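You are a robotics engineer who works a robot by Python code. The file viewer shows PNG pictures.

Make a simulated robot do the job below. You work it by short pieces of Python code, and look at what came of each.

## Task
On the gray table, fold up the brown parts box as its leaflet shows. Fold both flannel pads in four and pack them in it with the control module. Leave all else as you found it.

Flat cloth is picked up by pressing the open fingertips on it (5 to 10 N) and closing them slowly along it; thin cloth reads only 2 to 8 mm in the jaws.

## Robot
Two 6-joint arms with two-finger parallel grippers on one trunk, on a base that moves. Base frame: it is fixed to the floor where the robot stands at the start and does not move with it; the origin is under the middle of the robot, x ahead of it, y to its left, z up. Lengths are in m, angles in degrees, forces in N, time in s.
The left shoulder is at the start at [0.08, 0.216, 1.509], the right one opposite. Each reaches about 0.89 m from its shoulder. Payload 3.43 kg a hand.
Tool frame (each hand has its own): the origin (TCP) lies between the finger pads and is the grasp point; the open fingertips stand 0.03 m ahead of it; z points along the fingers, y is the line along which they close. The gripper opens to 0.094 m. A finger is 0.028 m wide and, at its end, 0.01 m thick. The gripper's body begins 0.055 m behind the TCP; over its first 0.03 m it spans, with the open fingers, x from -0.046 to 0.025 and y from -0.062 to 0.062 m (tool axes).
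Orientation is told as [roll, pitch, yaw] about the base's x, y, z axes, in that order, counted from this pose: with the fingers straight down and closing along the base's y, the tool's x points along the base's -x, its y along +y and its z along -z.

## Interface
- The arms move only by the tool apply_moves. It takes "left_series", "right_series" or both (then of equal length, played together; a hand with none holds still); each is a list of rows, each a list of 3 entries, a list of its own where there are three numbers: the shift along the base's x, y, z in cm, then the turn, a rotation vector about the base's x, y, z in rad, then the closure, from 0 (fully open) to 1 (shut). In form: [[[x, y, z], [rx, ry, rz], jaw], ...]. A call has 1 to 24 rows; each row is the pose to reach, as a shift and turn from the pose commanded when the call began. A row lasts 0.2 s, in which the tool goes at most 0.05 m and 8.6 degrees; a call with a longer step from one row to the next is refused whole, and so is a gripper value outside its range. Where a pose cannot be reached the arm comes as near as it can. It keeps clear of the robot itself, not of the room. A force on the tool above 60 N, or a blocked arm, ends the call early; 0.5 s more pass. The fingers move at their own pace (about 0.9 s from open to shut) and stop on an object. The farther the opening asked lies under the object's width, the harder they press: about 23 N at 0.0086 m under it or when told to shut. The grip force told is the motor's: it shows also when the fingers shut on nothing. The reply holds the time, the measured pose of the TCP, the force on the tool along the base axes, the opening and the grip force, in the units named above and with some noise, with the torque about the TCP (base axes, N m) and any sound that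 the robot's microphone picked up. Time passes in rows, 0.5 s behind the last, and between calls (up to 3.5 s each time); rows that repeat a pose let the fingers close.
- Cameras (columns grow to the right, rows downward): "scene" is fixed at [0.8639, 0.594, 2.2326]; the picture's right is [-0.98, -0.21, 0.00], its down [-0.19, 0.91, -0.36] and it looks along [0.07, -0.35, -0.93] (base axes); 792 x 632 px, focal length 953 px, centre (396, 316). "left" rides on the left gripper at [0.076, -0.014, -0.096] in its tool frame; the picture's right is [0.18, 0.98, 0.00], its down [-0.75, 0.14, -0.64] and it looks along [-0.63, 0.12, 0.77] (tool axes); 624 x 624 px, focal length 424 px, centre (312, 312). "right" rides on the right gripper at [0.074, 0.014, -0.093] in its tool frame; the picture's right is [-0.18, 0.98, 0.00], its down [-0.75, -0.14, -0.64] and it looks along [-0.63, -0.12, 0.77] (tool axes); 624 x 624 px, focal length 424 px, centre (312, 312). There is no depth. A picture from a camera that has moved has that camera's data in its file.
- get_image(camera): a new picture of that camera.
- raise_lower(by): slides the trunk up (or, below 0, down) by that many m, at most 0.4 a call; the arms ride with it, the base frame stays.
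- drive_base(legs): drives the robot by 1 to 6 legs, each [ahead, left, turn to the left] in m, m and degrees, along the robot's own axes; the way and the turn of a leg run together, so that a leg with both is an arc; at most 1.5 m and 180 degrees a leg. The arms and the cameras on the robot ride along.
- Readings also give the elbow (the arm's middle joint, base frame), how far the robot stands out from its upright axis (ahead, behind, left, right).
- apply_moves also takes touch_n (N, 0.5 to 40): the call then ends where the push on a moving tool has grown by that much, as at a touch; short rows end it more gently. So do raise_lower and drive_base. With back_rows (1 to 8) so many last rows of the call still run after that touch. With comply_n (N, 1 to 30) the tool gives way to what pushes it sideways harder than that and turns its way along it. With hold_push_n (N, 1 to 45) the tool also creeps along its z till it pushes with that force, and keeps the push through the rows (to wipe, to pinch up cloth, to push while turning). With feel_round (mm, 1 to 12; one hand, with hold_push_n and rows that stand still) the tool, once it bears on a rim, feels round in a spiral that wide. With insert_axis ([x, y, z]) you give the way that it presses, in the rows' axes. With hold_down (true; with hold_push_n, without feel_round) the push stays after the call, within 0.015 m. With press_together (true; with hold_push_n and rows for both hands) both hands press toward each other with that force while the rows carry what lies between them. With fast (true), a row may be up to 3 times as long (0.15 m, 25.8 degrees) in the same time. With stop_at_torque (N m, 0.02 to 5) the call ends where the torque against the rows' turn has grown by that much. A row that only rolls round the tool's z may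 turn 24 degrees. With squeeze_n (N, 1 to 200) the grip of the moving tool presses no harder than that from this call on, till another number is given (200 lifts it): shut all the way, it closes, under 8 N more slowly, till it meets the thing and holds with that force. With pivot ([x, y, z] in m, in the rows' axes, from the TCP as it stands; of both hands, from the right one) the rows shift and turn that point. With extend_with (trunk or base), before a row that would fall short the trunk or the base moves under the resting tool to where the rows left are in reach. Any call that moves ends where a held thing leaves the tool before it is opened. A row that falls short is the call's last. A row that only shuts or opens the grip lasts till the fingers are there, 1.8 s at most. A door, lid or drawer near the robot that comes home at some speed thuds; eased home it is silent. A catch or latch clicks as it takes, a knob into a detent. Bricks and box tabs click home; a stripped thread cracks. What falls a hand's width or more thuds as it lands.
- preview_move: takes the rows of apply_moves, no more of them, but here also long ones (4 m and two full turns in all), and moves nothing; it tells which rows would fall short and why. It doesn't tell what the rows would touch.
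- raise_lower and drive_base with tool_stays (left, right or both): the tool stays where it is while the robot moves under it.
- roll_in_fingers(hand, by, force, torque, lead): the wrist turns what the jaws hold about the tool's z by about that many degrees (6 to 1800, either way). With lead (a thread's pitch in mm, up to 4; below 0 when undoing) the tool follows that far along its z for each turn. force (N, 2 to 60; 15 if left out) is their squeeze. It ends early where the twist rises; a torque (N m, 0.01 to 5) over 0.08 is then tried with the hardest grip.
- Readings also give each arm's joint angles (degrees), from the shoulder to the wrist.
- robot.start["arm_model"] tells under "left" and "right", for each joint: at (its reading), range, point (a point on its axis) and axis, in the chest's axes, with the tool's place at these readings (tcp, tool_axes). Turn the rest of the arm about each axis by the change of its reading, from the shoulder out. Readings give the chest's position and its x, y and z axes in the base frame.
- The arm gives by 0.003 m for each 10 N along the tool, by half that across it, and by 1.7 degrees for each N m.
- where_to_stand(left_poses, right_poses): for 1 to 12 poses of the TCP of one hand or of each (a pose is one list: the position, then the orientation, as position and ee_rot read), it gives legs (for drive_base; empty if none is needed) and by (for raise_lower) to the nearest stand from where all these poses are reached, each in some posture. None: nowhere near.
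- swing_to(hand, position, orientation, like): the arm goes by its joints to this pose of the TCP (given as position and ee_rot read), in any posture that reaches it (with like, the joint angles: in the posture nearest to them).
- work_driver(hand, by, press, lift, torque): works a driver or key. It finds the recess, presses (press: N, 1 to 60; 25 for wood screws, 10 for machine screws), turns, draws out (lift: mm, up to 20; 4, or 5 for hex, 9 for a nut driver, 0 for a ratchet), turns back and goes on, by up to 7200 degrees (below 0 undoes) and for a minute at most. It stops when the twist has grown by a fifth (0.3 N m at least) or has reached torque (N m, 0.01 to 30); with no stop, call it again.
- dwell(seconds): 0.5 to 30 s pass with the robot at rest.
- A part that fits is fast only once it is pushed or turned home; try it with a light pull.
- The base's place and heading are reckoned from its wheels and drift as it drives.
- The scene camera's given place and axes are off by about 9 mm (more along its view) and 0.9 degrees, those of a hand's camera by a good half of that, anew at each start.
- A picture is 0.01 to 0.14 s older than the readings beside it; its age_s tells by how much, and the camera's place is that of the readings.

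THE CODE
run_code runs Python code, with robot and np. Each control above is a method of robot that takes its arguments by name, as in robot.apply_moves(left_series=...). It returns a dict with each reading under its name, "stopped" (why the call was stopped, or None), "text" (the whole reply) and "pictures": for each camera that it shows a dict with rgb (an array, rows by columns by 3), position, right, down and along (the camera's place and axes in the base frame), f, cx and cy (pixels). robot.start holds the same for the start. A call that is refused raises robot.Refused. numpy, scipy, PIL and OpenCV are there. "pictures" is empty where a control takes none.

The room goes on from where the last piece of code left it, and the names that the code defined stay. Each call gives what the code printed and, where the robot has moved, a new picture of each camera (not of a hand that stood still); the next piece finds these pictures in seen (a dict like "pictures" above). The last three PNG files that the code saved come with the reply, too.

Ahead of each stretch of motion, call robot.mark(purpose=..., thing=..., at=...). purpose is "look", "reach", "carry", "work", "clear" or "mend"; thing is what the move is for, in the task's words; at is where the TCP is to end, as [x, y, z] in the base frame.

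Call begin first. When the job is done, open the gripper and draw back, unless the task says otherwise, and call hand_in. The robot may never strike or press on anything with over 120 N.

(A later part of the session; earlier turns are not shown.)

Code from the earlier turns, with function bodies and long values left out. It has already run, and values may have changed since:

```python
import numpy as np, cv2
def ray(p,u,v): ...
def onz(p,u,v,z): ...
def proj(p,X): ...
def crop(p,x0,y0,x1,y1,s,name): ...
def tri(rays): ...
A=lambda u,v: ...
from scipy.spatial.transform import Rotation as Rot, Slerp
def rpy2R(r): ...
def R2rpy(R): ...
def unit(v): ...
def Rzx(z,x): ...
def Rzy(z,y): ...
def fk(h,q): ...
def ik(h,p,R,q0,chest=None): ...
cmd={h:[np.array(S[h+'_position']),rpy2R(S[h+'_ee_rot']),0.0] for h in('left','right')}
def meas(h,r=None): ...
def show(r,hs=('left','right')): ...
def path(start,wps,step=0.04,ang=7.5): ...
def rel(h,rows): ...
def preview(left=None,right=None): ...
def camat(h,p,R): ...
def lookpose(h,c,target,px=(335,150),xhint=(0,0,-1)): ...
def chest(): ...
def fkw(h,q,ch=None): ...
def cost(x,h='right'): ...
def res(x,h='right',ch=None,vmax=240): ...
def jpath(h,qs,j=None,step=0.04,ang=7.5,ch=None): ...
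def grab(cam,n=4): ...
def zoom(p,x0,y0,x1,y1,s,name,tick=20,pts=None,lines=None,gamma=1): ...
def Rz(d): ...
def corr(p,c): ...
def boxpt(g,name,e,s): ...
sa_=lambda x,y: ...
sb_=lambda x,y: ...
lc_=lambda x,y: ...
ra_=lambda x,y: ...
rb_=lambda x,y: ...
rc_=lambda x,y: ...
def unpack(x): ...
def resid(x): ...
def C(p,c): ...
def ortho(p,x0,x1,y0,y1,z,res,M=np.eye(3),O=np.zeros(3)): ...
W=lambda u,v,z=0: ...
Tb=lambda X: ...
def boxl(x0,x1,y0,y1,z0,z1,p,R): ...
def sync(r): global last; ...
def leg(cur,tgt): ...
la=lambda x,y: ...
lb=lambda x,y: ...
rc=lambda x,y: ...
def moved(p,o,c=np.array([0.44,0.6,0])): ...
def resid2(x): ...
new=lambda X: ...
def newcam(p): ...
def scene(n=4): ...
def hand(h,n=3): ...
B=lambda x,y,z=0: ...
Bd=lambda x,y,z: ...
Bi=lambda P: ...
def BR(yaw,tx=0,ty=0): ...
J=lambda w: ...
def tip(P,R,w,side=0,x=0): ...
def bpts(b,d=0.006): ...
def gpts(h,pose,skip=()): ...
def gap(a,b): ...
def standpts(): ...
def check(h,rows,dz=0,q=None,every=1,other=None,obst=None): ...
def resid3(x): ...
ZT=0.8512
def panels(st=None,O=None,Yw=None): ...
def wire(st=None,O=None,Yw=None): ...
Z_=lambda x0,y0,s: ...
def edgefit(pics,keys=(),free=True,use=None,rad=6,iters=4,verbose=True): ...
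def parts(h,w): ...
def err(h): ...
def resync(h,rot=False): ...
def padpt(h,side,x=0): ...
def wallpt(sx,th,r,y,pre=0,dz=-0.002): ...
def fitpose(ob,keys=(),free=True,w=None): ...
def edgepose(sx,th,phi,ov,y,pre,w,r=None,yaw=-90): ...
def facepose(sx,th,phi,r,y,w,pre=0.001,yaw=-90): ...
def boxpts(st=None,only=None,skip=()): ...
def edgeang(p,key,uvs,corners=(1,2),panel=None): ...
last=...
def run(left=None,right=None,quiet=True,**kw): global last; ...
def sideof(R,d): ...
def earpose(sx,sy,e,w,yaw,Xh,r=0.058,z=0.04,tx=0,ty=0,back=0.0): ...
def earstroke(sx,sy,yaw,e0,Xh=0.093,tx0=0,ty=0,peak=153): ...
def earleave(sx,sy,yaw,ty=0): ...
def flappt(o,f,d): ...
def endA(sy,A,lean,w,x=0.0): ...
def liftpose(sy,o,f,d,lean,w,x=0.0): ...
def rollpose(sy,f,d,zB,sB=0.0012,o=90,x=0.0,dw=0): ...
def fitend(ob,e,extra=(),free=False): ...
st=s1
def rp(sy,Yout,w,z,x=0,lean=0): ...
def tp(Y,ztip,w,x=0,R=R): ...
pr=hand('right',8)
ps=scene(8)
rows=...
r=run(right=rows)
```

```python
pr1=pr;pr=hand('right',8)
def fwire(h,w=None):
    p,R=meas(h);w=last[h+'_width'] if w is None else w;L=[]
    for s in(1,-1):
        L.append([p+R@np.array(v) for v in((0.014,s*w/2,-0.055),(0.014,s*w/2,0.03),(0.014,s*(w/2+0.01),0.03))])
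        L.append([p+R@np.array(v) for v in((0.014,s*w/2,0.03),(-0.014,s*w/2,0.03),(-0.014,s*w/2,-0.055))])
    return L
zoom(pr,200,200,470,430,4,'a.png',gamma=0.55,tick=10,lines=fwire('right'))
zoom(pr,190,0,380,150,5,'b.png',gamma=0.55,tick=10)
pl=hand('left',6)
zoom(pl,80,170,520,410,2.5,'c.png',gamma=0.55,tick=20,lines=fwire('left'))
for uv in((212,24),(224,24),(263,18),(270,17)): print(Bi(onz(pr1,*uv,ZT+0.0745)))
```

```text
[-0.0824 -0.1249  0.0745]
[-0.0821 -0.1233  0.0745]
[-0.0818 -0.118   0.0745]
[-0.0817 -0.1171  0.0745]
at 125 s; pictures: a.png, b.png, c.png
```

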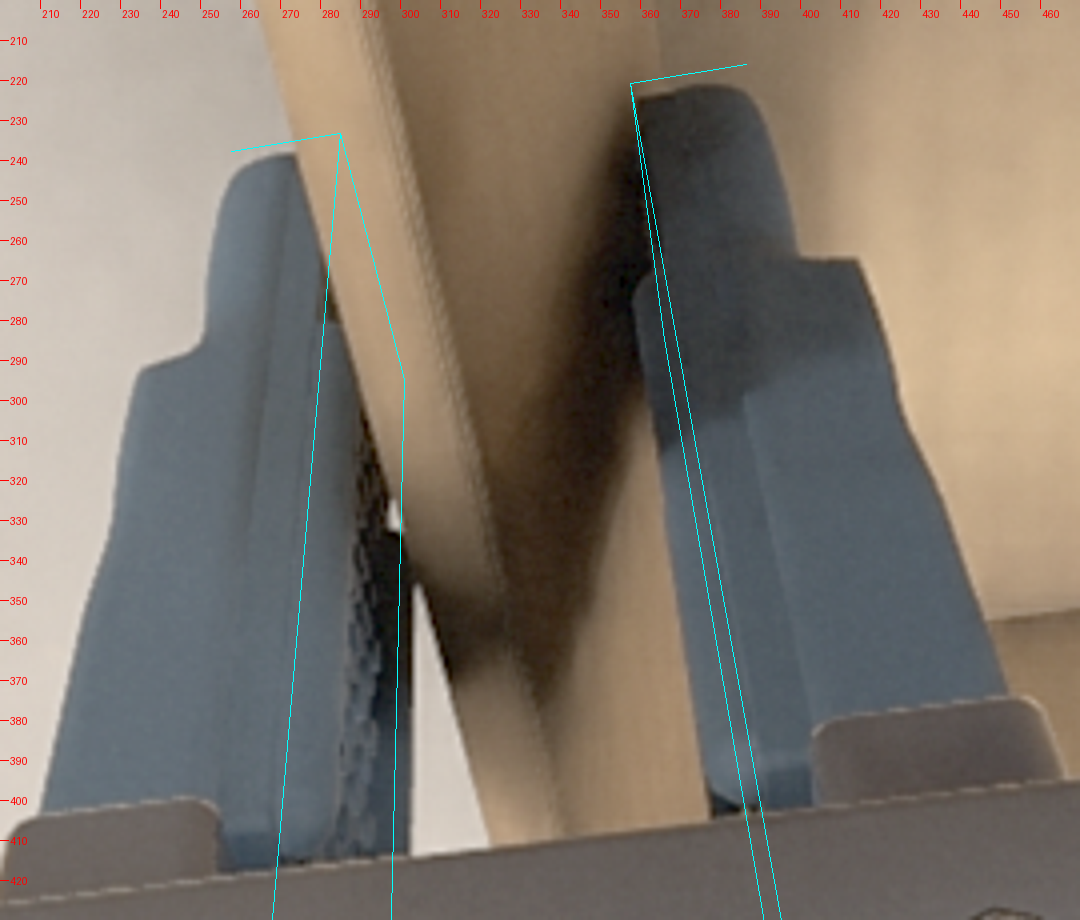

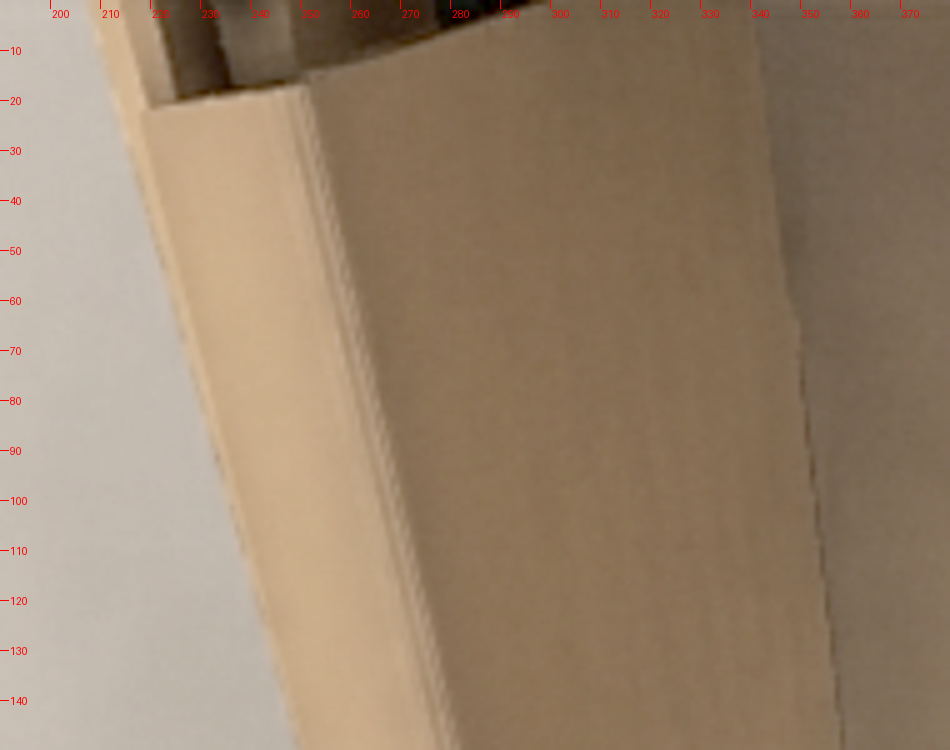

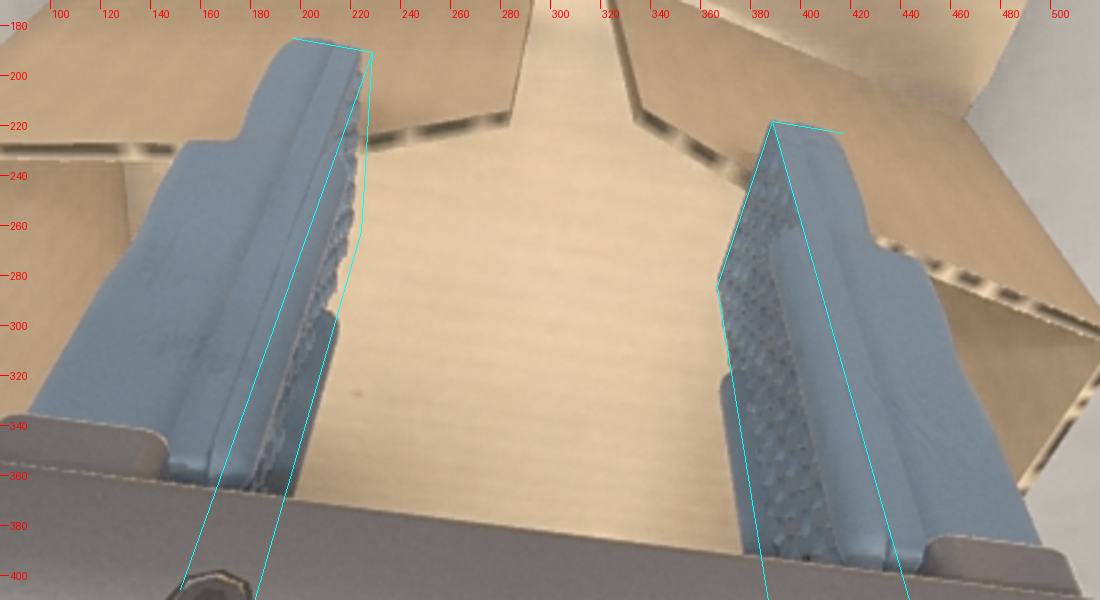

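```python
def onplane_tool(p,h,uv,ax,val):
    P,R=meas(h);o=R.T@(p['position']-P);d=R.T@(p['along']*p['f']+p['right']*(uv[0]-p['cx'])+p['down']*(uv[1]-p['cy']))
    return o+d*(val-o[ax])/d[ax]
for uv in((358,224),(364,266),(358,273),(376,390),(280,279),(285,281),(283,395)): print(uv,onplane_tool(pr,'right',uv,0,0.014).round(4))
print('far',onplane_tool(pr,'right',(299,333),0,-0.014).round(4),onplane_tool(pr,'right',(303,338),0,-0.014).round(4))
for uv in((389,219),(393,257),(389,264),(414,390),(224,190),(181,355)): print(uv,onplane_tool(pl,'left',uv,0,0.014).round(4))
for uv in((368,284),(372,319),(368,322),(376,390),(209,293),(215,299),(197,365)): print('far',uv,onplane_tool(pl,'left',uv,0,-0.014).round(4))
print(last['left_width']/2,last['right_width']/2)
for nm,uvs,z in(('outer top',[(207,0),(250,148),(278,255)],0.0745),('strip inner edge',[(252,17),(280,148)],0.0755),('lower edge',[(341,0),(348,58),(350,66),(358,148)],0.003)):
    print(nm,[Bi(onz(pr,*uv,ZT+z)) for uv in uvs])
```

```text
(358, 224) [0.014  0.0128 0.0278]
(364, 266) [0.014  0.0123 0.0024]
(358, 273) [ 0.014   0.0103 -0.0006]
(376, 390) [ 0.014   0.0103 -0.0441]
(280, 279) [ 0.014  -0.0132  0.0025]
(285, 281) [ 0.014  -0.0116  0.0011]
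(283, 395) [ 0.014  -0.0101 -0.0423]
far [-0.014  -0.0133  0.008 ] [-0.014  -0.0118  0.0051]
(389, 219) [0.014  0.0267 0.0297]
(393, 257) [0.014  0.0245 0.0057]
(389, 264) [0.014  0.0227 0.0015]
(414, 390) [ 0.014   0.0215 -0.0443]
(224, 190) [ 0.014  -0.0284  0.03  ]
(181, 355) [ 0.014  -0.0248 -0.0428]
far (368, 284) [-0.014   0.0272  0.0305]
far (372, 319) [-0.014   0.0266  0.0101]
far (368, 322) [-0.014   0.025   0.0083]
far (376, 390) [-0.014   0.0243 -0.0212]
far (209, 293) [-0.014  -0.0289  0.0114]
far (215, 299) [-0.014  -0.0264  0.0088]
far (197, 365) [-0.014  -0.0262 -0.0202]
0.02675 0.01285
outer top [array([-0.0849, -0.1253,  0.0745]), array([-0.0611, -0.1252,  0.0745]), array([-0.0362, -0.1257,  0.0745])]
strip inner edge [array([-0.0815, -0.1188,  0.0755]), array([-0.0604, -0.1193,  0.0755])]
lower edge [array([-0.0752, -0.101 ,  0.003 ]), array([-0.06 , -0.101,  0.003]), array([-0.0577, -0.1007,  0.003 ]), array([-0.0312, -0.1013,  0.003 ])]
at 125 s; pictures: none, as the robot has not moved
```

```python
rows=[tp(-0.120,0.034,0.018),tp(-0.1207,0.046,0.017),tp(-0.1208,0.055,0.016),tp(-0.1208,0.0555,0.016),tp(-0.1208,0.0555,0.0),tp(-0.1208,0.0555,0.0)]
robot.mark(purpose='work',thing='brown parts box: press the right inner wall out against the ears',at=rows[-1][0].tolist())
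r=run(right=rows,squeeze_n=15)
err('left');err('right');print(padpt('right',1),padpt('right',-1),r['right_gripper_force'])
pr=hand('right',6);zoom(pr,220,0,420,320,3.2,'a.png',gamma=0.55,tick=10)
```

```text
left meas-cmd mm [1.8 2.6 5.5] rot [ 0.   -0.3   0.25] F [-0.7  4.3 18.6] T [-0.01  0.13  0.09] w 0.0536
right meas-cmd mm [-0.6 -0.6 -0.2] rot [ 0.4  -0.1  -0.27] F [ 0.1 -1.9 -0.4] T [ 0.57  0.01 -0.1 ] w 0.0127
[-0.0005 -0.1148  0.0553] [-0.0006 -0.1275  0.0553] 13.5
at 127 s; pictures: scene, right, a.png
```

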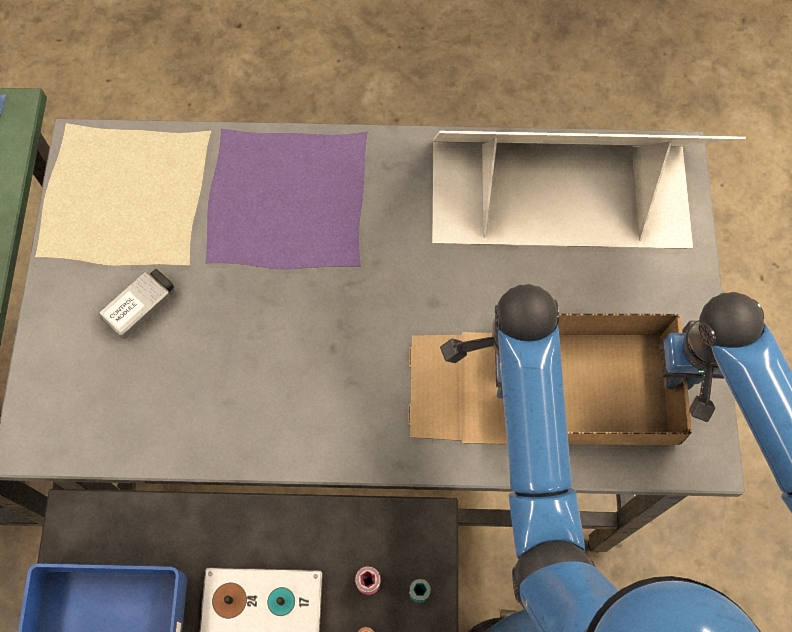

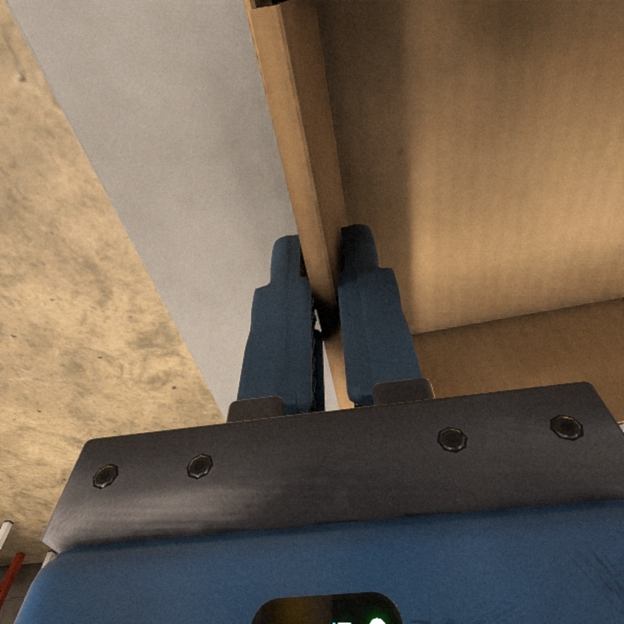

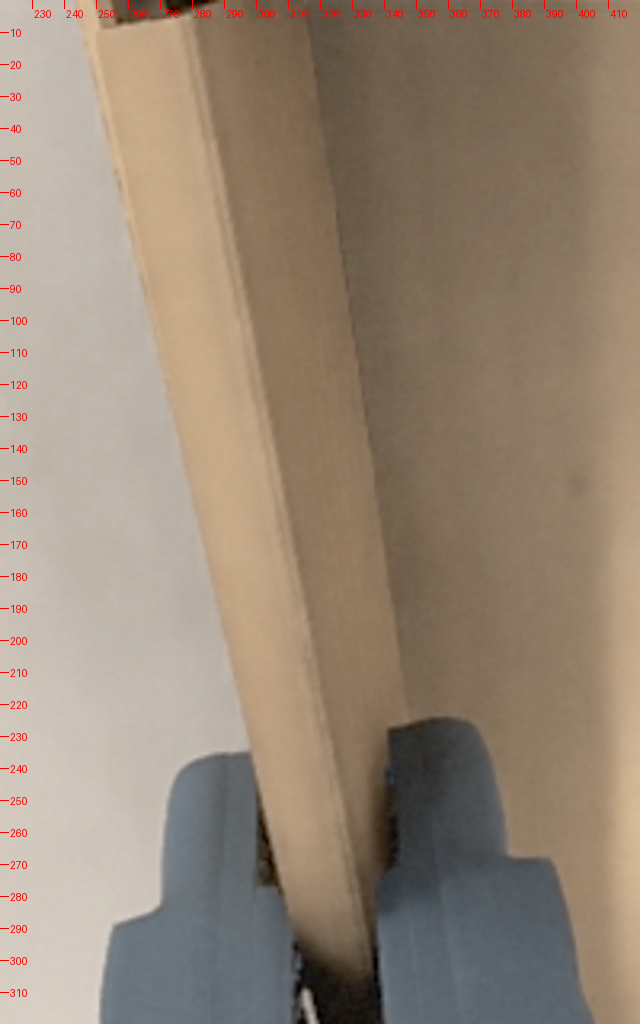

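```python
ps=scene(8);pl=hand('left',6)
s2=dict(st,oR=90,sR=87,iR=87,eNL=78,eFL=76)
zoom(ps,390,300,710,460,3.4,'a.png',lines=wire(s2),gamma=0.8)
zoom(pl,0,0,624,380,1.7,'b.png',lines=wire(s2),gamma=0.8,tick=40)
for nm,uvs,z in(('outer top',[(245,0),(272,125),(298,235)],0.0745),('strip inner edge',[(282,6),(303,130),(323,238)],0.0755),('lower edge',[(316,0),(331,110),(346,222)],0.003)):
    print(nm,[Bi(onz(pr,*uv,ZT+z)) for uv in uvs])
print(last['robot x, y, heading'])
```

```text
outer top [array([-0.0823, -0.1261,  0.0745]), array([-0.0563, -0.1268,  0.0745]), array([-0.024 , -0.1271,  0.0745])]
strip inner edge [array([-0.0798, -0.1185,  0.0755]), array([-0.0539, -0.1193,  0.0755]), array([-0.0221, -0.1197,  0.0755])]
lower edge [array([-0.0744, -0.1107,  0.003 ]), array([-0.0377, -0.1114,  0.003 ]), array([ 0.0136, -0.1124,  0.003 ])]
[0.4422, 0.5982, -78.9]
at 127 s; pictures: a.png, b.png
```

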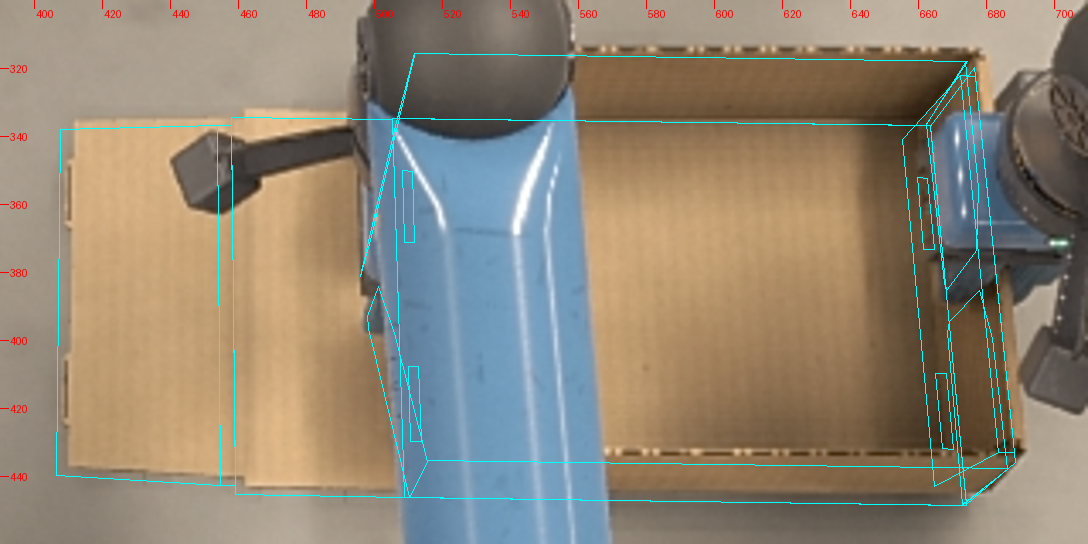

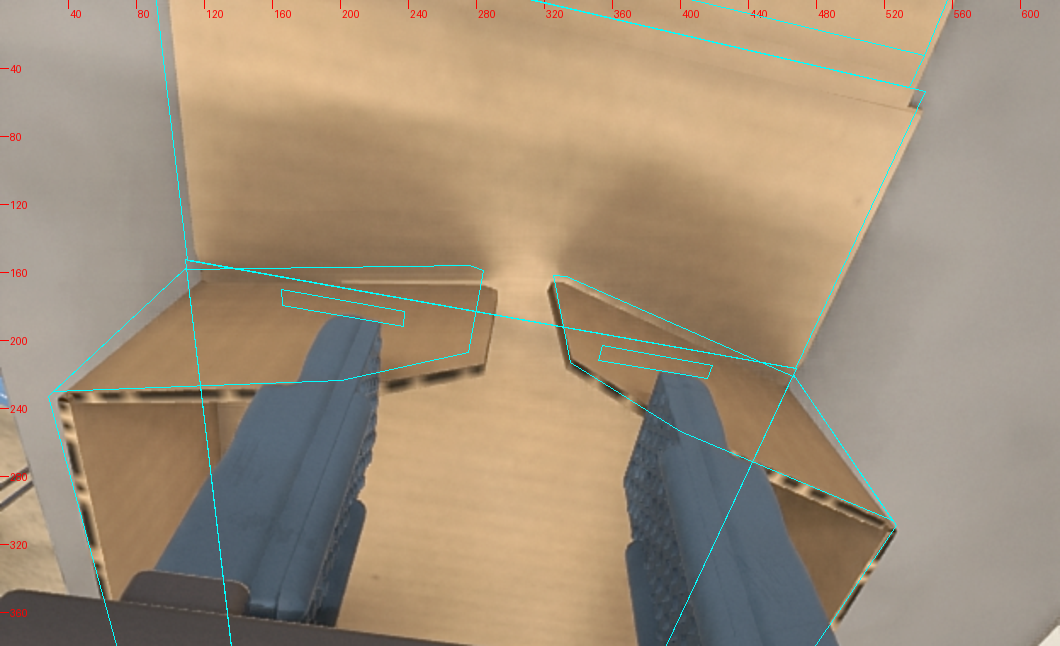

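```python
ob=[(pl,'oL',2,(541,66)),(pl,'oL',0,(117,163)),(pl,'oL',3,(463,220)),(pl,'wN',2,(37,234)),(pl,'wF',2,(526,311)),(ps,'iL',2,(412,335.3)),(ps,'iL',1,(410.2,437.0)),(ps,'oL',2,(462.0,332.0)),(ps,'oL',1,(462.3,442.8))]
s3,O3,Y3=fitpose(ob,['wN','wF'])
BO,BY=O3,Y3
def palmpose(sy,Yc,ztop,Xe,th,w):
    "hand pitched toward the robot by th; the palm's lower edge at (Xe,Yc,ztop)"
    R=BR(0,-th,0);return (B(Xe,Yc,ztop)-R@np.array([0.025,0,-0.055]),R,J(w))
th=33
P=palmpose(-1,-0.1205,0.0765,-0.045,th,0.0128)
print(Bi(P[0]),'tip corners',[Bi(P[0]+P[1]@[x,0,0.03]) for x in(-.014,.014)],'cam',Bi(P[0]+P[1]@[.074,.014,-.093]))
s2=dict(st,oR=90,sR=87,iR=87,eNL=78,eFL=76)
check('right',[P],other=tuple(cmd['left']),obst=boxpts(s2,only=['wN','wF']))
print(Bi(cmd['right'][0]))
```

```text
res [ 2.8 -2.1 -3.8 -5.1  4.4  3.  -0.9  5.7 -0.6  5.2 -2.1  1.5 -2.   1.5 -1.7  1.4 -1.6  1.6] move [ 0.0003 -0.0027  0.    ] -0.41 {'wN': 89.2, 'wF': 87.1}
[ 0.0059 -0.1205  0.044 ] tip corners [array([ 0.034 , -0.1205,  0.0265]), array([ 0.0105, -0.1205,  0.0112])] cam [-0.1068 -0.1065  0.0817]
0 [ 0.0059 -0.1205  0.044 ] q[-36.   6.  91. -19. -70.  37.] e0.000 stand0.218 other(0.155, 'body', 'blk') box(0.009, 'cam', 'wN')
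[ 0.0005 -0.1181  0.0855]
at 127 s; pictures: none, as the robot has not moved
```

```python
P1=palmpose(-1,-0.1155,0.081,-0.046,33,0.030)
start=tuple(cmd['right'])
w1=(B(0.001,-0.1195,0.079),BR(0),J(0.022))
w2=(B(0.004,-0.118,0.068),BR(0,-18,0),J(0.027))
rows=path(start,[w1+(2,),w2,P1+(3,)],step=0.02)
rows+=[palmpose(-1,y,0.081,-0.046,33,w) for y,w in((-0.1155,0.030),(-0.1185,0.021),(-0.121,0.010),(-0.1222,0.0),(-0.1222,0.0),(-0.1222,0.0))]
for r_ in rows: print(Bi(r_[0]),round(0.094*(1-r_[2]),3))
robot.mark(purpose='work',thing='brown parts box: press the right inner wall out against the ears',at=rows[-1][0].tolist())
r=run(right=rows,squeeze_n=200)
err('left');err('right');print(padpt('right',1),padpt('right',-1),r['right_gripper_force'])
```

```text
[ 0.0008 -0.1188  0.0823] 0.011
[ 0.001  -0.1195  0.079 ] 0.022
[ 0.002  -0.119   0.0753] 0.024
[ 0.003  -0.1185  0.0717] 0.025
[ 0.004 -0.118  0.068] 0.027
[ 0.0043 -0.1172  0.0615] 0.028
[ 0.0046 -0.1163  0.055 ] 0.029
[ 0.0049 -0.1155  0.0485] 0.03
[ 0.0049 -0.1155  0.0485] 0.03
[ 0.0049 -0.1185  0.0485] 0.021
[ 0.0049 -0.121   0.0485] 0.01
[ 0.0049 -0.1222  0.0485] 0.0
[ 0.0049 -0.1222  0.0485] 0.0
[ 0.0049 -0.1222  0.0485] 0.0
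left meas-cmd mm [1.8 2.4 5.3] rot [ 0.   -0.3   0.25] F [-0.7  5.7 17.7] T [-0.17  0.15  0.02] w 0.0538
right meas-cmd mm [-0.7 -0.2 -0.6] rot [ 0.34 -0.1   0.05] F [-0.5 -0.4  2.3] T [-0.05  0.15 -0.09] w 0.0132
[ 0.0206 -0.1156  0.0228] [ 0.0206 -0.1288  0.0227] 22.9
at 130 s; pictures: scene, right
```

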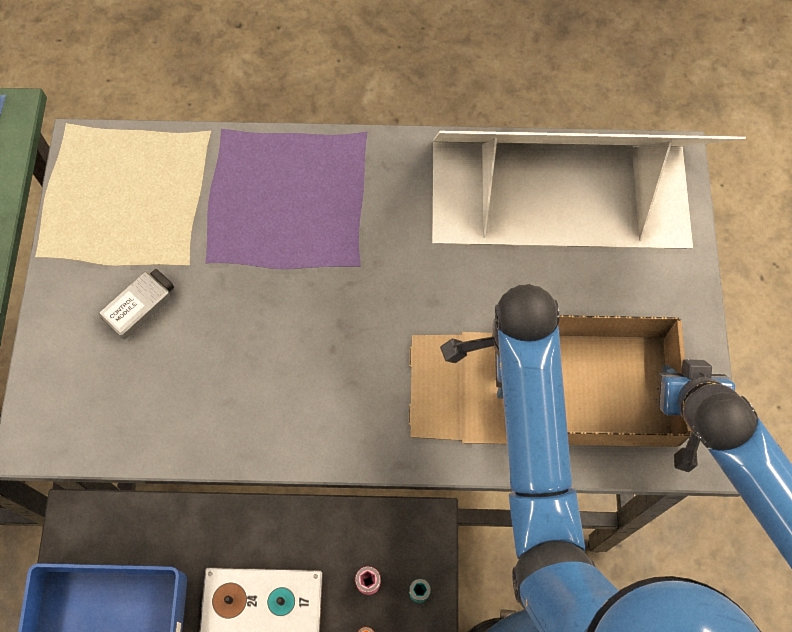

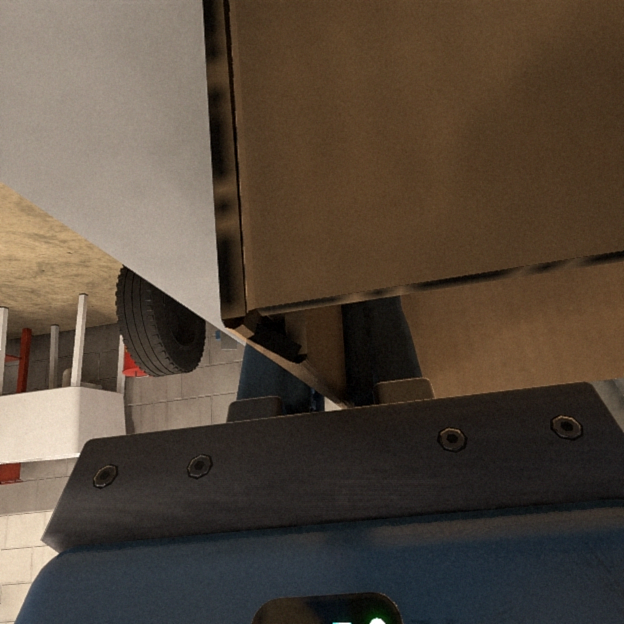

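```python
pr=hand('right',10);ps=scene(8)
zoom(pr,200,270,390,430,5.5,'a.png',gamma=0.4,tick=10)
zoom(ps,640,305,700,385,11,'c.png',gamma=0.7,tick=10)
def onX(p,uv,X):
    o=Bi(p['position']);d=Rz(BY).T@(p['along']*p['f']+p['right']*(uv[0]-p['cx'])+p['down']*(uv[1]-p['cy']));return (o+d*(X-o[0])/d[0]).round(4)
for uv in((223,322),(245,318),(258,312),(305,352),(298,360),(240,330)): print(uv,onX(pr,uv,-0.0837),onX(pr,uv,-0.088))
```

```text
(223, 322) [-0.0837 -0.1272  0.0737] [-0.088  -0.1257  0.075 ]
(245, 318) [-0.0837 -0.1249  0.0736] [-0.088  -0.1236  0.075 ]
(258, 312) [-0.0837 -0.1235  0.0732] [-0.088  -0.1224  0.0746]
(305, 352) [-0.0837 -0.1191  0.078 ] [-0.088  -0.1184  0.0789]
(298, 360) [-0.0837 -0.1198  0.0787] [-0.088  -0.1191  0.0795]
(240, 330) [-0.0837 -0.1255  0.0748] [-0.088  -0.1242  0.076 ]
at 130 s; pictures: a.png, c.png
```

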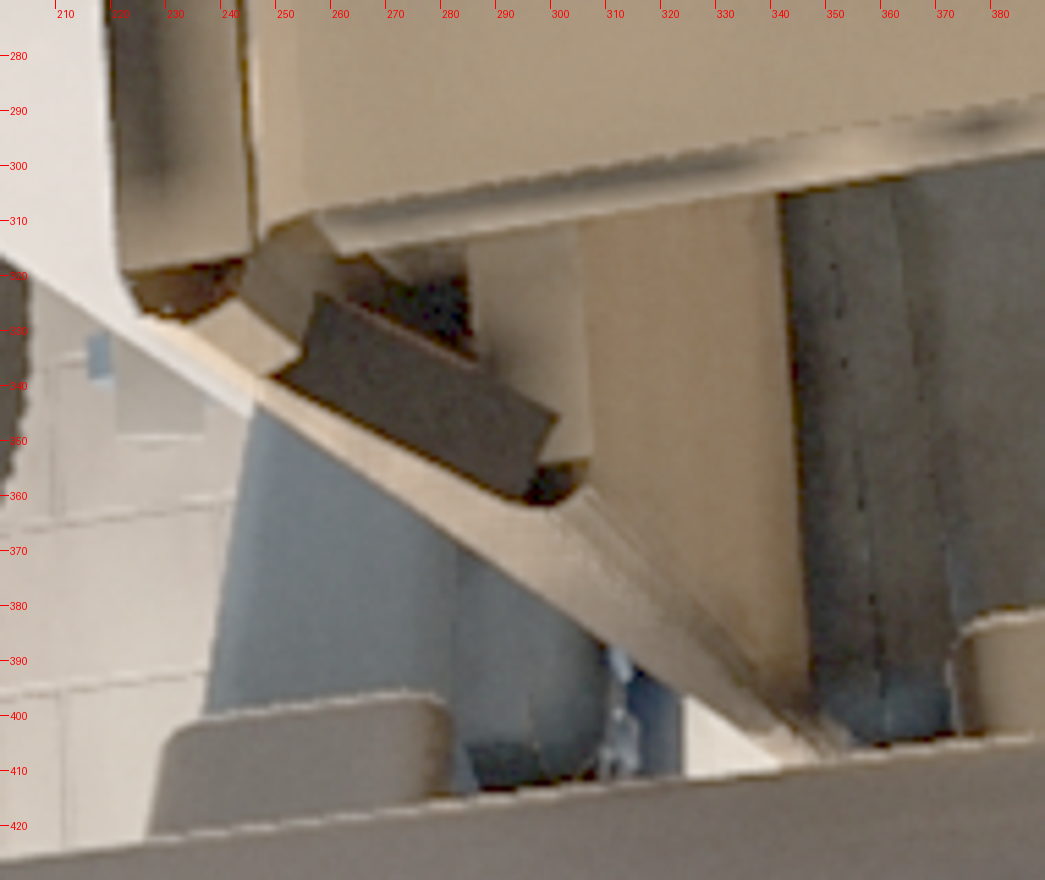

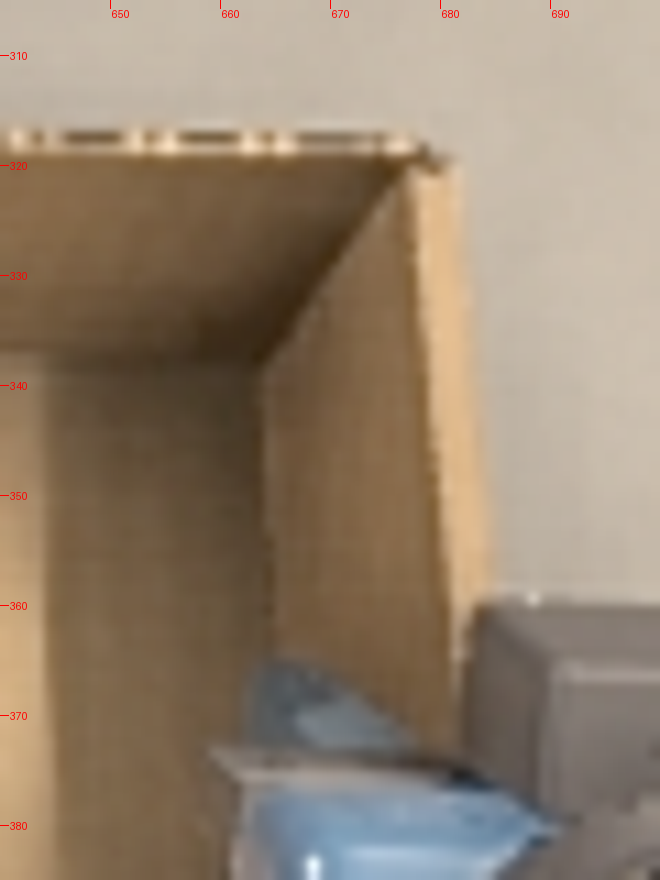

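```python
ps=scene(30)
s2=dict(st,oR=90,sR=54,iR=126,eNL=78,eFL=76)
zoom(ps,645,305,700,450,7,'a.png',gamma=0.6,tick=10)
zoom(ps,645,305,700,450,7,'b.png',gamma=0.6,tick=10,lines=wire(s2))
g=ps['rgb'].astype(float).mean(2)
for y in list(range(342,366,3))+list(range(404,434,3)): print(y,g[y,660:676].round().astype(int))
```

```text
342 [29 29 28 34 49 48 49 51 52 59 62 66 68 71 75 74]
345 [33 31 30 31 58 55 53 54 57 61 65 67 67 73 75 74]
348 [37 35 33 32 53 55 52 55 60 62 69 69 70 74 74 74]
351 [39 37 38 36 54 54 51 55 56 61 66 67 68 72 74 76]
354 [45 42 41 39 39 55 55 59 57 62 66 66 71 71 74 75]
357 [48 45 43 44 37 56 56 56 55 63 62 63 65 65 69 70]
360 [51 48 45 45 36 56 57 57 58 61 62 63 64 64 66 66]
363 [52 49 47 47 44 54 59 59 59 57 56 60 57 59 60 61]
404 [ 89  93  90  82  62  65  84 170  87  72  79  78  75  71  66  64]
407 [ 95  89  87  70  61  67  74 116  73  70  75  77  72  67  62  61]
410 [ 51  82 102  70  62  70  77  84  71  72  74  75  71  65  62  60]
413 [47 45 42 54 85 68 62 61 56 54 54 53 54 52 50 43]
416 [48 46 46 46 46 42 38 41 39 31 40 43 43 43 43 46]
419 [47 45 45 43 41 40 38 40 40 38 38 40 41 43 41 43]
422 [46 44 42 42 40 39 37 37 38 37 32 40 43 42 42 45]
425 [42 39 39 38 37 35 32 32 35 33 29 39 40 39 40 41]
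428 [42 40 37 37 36 35 33 31 32 31 30 41 40 39 40 40]
431 [40 37 36 39 38 37 34 31 31 31 28 24 39 40 39 39]
at 130 s; pictures: a.png, b.png
```

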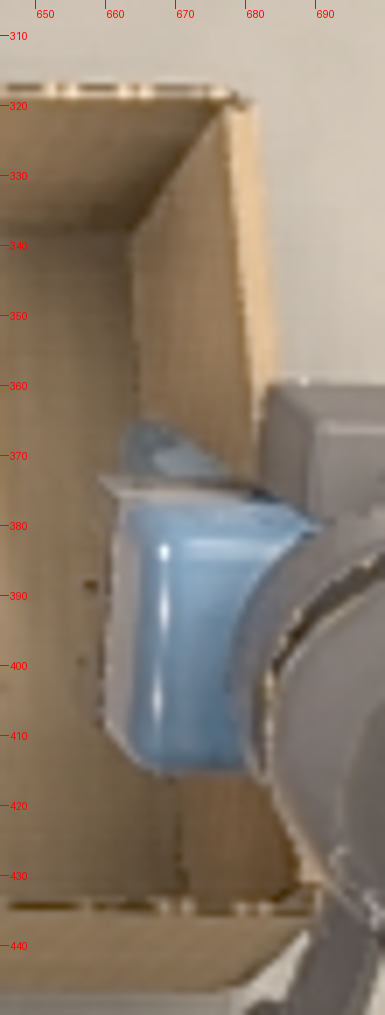

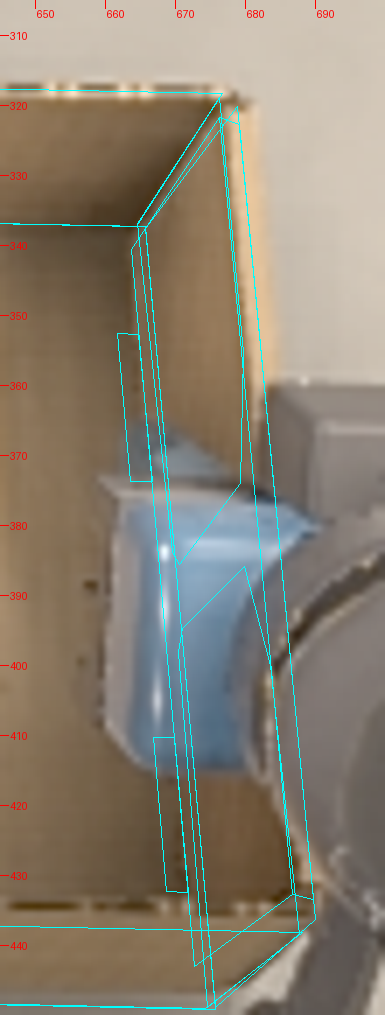

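```python
def palmpose(sy,Yc,ztop,Xe,th,w,lean=0):
    "hand pitched toward the robot by th, wrist leaning to the box's middle by lean; the palm's lower edge at (Xe,Yc,ztop)"
    R=Rot.from_rotvec(Bd(1,0,0)*np.radians(sy*lean)).as_matrix()@BR(0,-th,0);return (B(Xe,Yc,ztop)-R@np.array([0.025,0,-0.055]),R,J(w))
rows=[palmpose(-1,-0.1218,z,-0.046,33,0.0,l) for z,l in((0.0805,1.5),(0.079,3),(0.075,3),(0.070,3),(0.065,3),(0.061,3),(0.061,3),(0.061,3))]
print(Bi(rows[1][0]+rows[1][1]@[0,0,0.03]),Bi(rows[1][0]+rows[1][1]@[0,0,-0.2]))
robot.mark(purpose='work',thing='brown parts box: press the right roll down into its slots',at=rows[-1][0].tolist())
r=run(right=rows,squeeze_n=13)
err('left');err('right');print(padpt('right',1),padpt('right',-1),r['right_gripper_force'])
p_,R_=meas('right');print('palm',Bi(p_+R_@[0.025,0,-0.055]))
pr=hand('right',8);zoom(pr,200,270,390,430,5,'a.png',gamma=0.4,tick=10)
```

```text
[ 0.0213 -0.1248  0.0214] [-0.104  -0.1147  0.214 ]
left meas-cmd mm [1.6 1.4 5.4] rot [ 0.   -0.5   0.15] F [ 5.3  4.6 14.5] T [-0.21  0.18  0.01] w 0.0537
right meas-cmd mm [-0.8  0.3 13.1] rot [1.23 0.58 0.08] F [-4.6 -5.  30.5] T [ 0.37  0.85 -0.06] w 0.0139
[ 0.0202 -0.117   0.0161] [ 0.0202 -0.1309  0.0165] 13.3
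palm [-0.0465 -0.1222  0.0746]
at 132 s; pictures: scene, right, a.png
```

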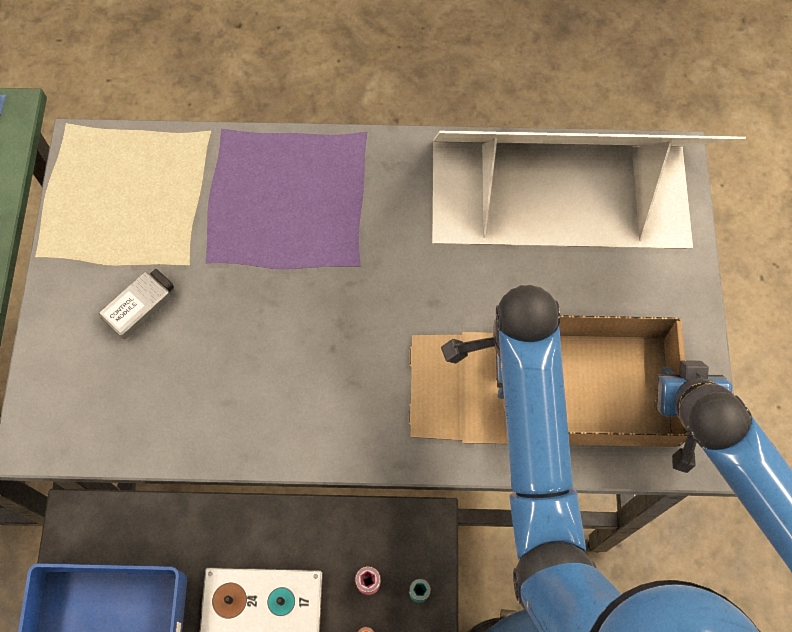

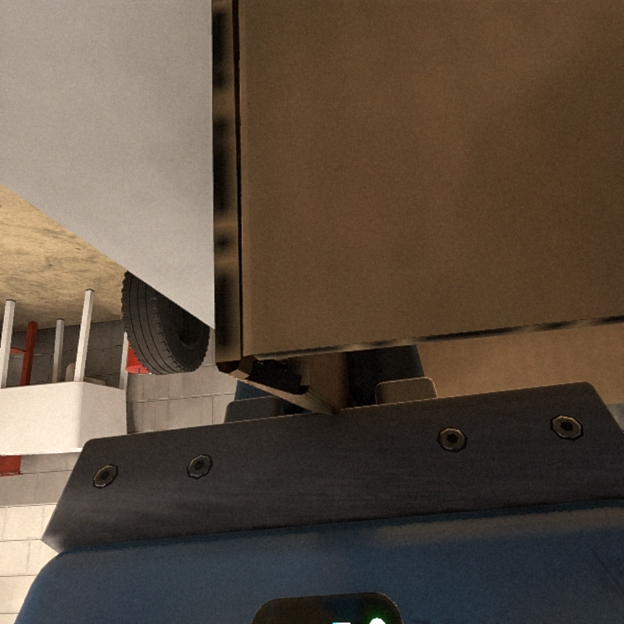

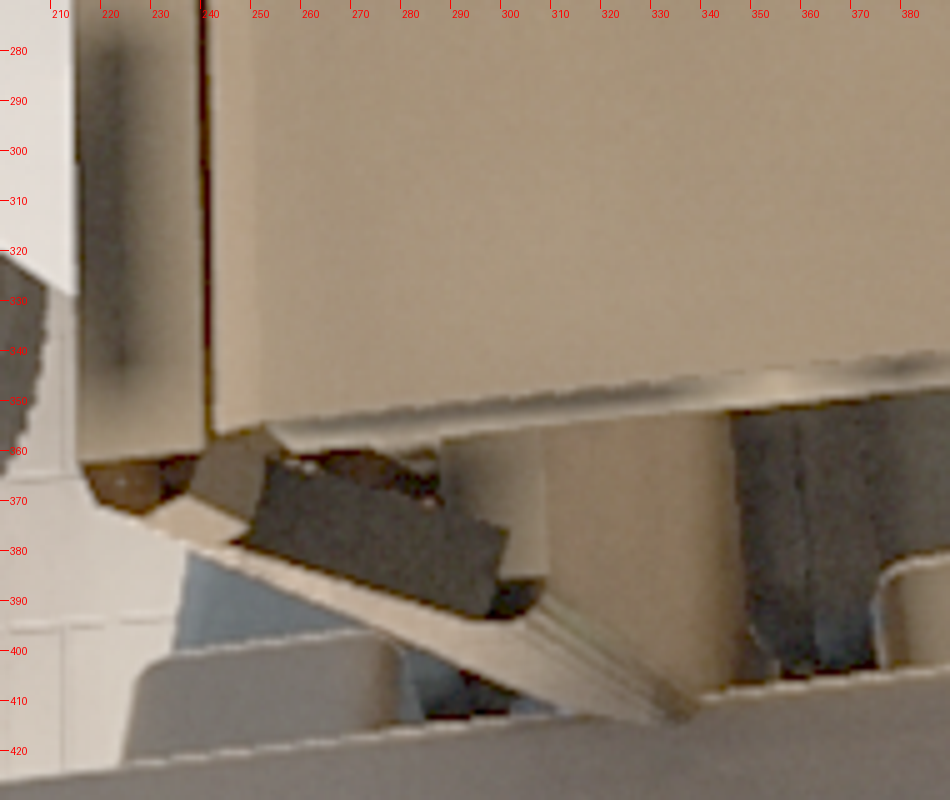

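```python
ps0=ps;ps=scene(30)
zoom(ps,645,305,700,450,7,'a.png',gamma=0.6,tick=10)
g=ps['rgb'].astype(float).mean(2)
for y in list(range(339,366,3))+list(range(416,434,3)): print(y,g[y,660:676].round().astype(int))
for uv in((216,363),(240,360),(253,356),(309,385),(297,393),(249,378),(288,372)): print(uv,onX(pr,uv,-0.0837),onX(pr,uv,-0.088))
for uv in((213,0),(238,0),(215,330),(240,330)): print(uv,onX(pr,uv,-0.088))
```

```text
339 [32 32 30 28 34 44 49 48 49 55 58 58 65 68 69 76]
342 [30 31 31 29 42 46 46 48 51 55 60 62 67 69 73 76]
345 [35 33 32 30 43 53 50 52 55 57 61 63 64 69 74 72]
348 [38 35 34 33 42 53 51 54 56 58 65 65 66 73 74 74]
351 [41 37 37 39 35 54 53 55 54 58 63 65 66 71 73 74]
354 [47 43 41 40 34 55 54 56 55 59 64 64 68 72 73 76]
357 [48 45 43 42 34 48 52 54 55 58 60 61 65 67 70 71]
360 [50 47 45 45 41 46 53 54 56 57 60 61 62 62 65 65]
363 [51 47 44 46 43 43 54 54 56 56 58 60 58 59 61 60]
416 [49 45 49 49 48 47 61 62 63 42 48 57 47 46 45 51]
419 [47 44 45 43 42 41 41 40 43 38 26 39 40 42 39 42]
422 [46 43 44 42 40 40 38 37 41 41 30 41 41 40 39 42]
425 [43 42 39 38 38 36 33 34 36 36 18 36 39 38 39 40]
428 [42 40 38 37 36 35 33 33 35 33 19 38 39 39 39 40]
431 [42 40 40 39 39 36 35 33 34 32 28 20 37 39 37 36]
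(216, 363) [-0.0837 -0.1277  0.0729] [-0.088  -0.1261  0.0738]
(240, 360) [-0.0837 -0.1252  0.0729] [-0.088  -0.1238  0.0738]
(253, 356) [-0.0837 -0.1239  0.0726] [-0.088  -0.1226  0.0735]
(309, 385) [-0.0837 -0.1184  0.076 ] [-0.088  -0.1178  0.0766]
(297, 393) [-0.0837 -0.1196  0.0766] [-0.088  -0.1189  0.0772]
(249, 378) [-0.0837 -0.1243  0.0747] [-0.088  -0.1231  0.0755]
(288, 372) [-0.0837 -0.1204  0.0745] [-0.088  -0.1195  0.0753]
(213, 0) [-0.088  -0.1262  0.0292]
(238, 0) [-0.088 -0.123  0.03 ]
(215, 330) [-0.088  -0.1261  0.0707]
(240, 330) [-0.088  -0.1238  0.071 ]
at 132 s; pictures: a.png
```

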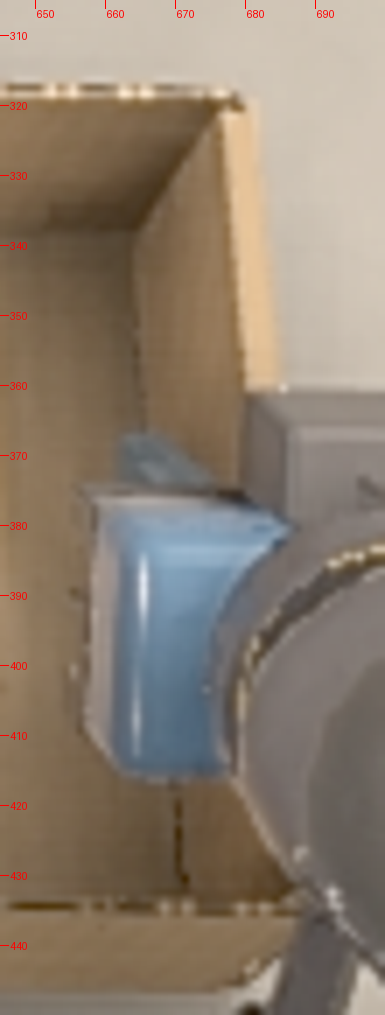

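```python
rows=[palmpose(-1,-0.1218,z,-0.046,33,0.0,3) for z in(0.061,0.0595,0.058,0.0565,0.0555,0.0555,0.0555)]
robot.mark(purpose='work',thing='brown parts box: press the right roll down into its slots',at=rows[-1][0].tolist())
r=run(right=rows,squeeze_n=7)
err('left');err('right');print(padpt('right',1),padpt('right',-1),r['right_gripper_force'])
p_,R_=meas('right');print('palm',Bi(p_+R_@[0.025,0,-0.055]))
pr=hand('right',8);zoom(pr,200,290,390,450,5,'a.png',gamma=0.4,tick=10)
```

```text
['heard: click, click']
left meas-cmd mm [1.5 1.4 5.4] rot [ 0.   -0.5   0.15] F [ 5.7  5.1 13.7] T [-0.2   0.21  0.  ] w 0.0538
right meas-cmd mm [-1.3  0.6 15.6] rot [ 1.12  1.48 -0.08] F [-3.9 -6.4 36.4] T [ 0.36  1.32 -0.22] w 0.0146
[ 0.0193 -0.1165  0.0128] [ 0.0193 -0.1311  0.0133] 6.5
palm [-0.0464 -0.1218  0.0724]
at 134 s; pictures: scene, right, a.png
```

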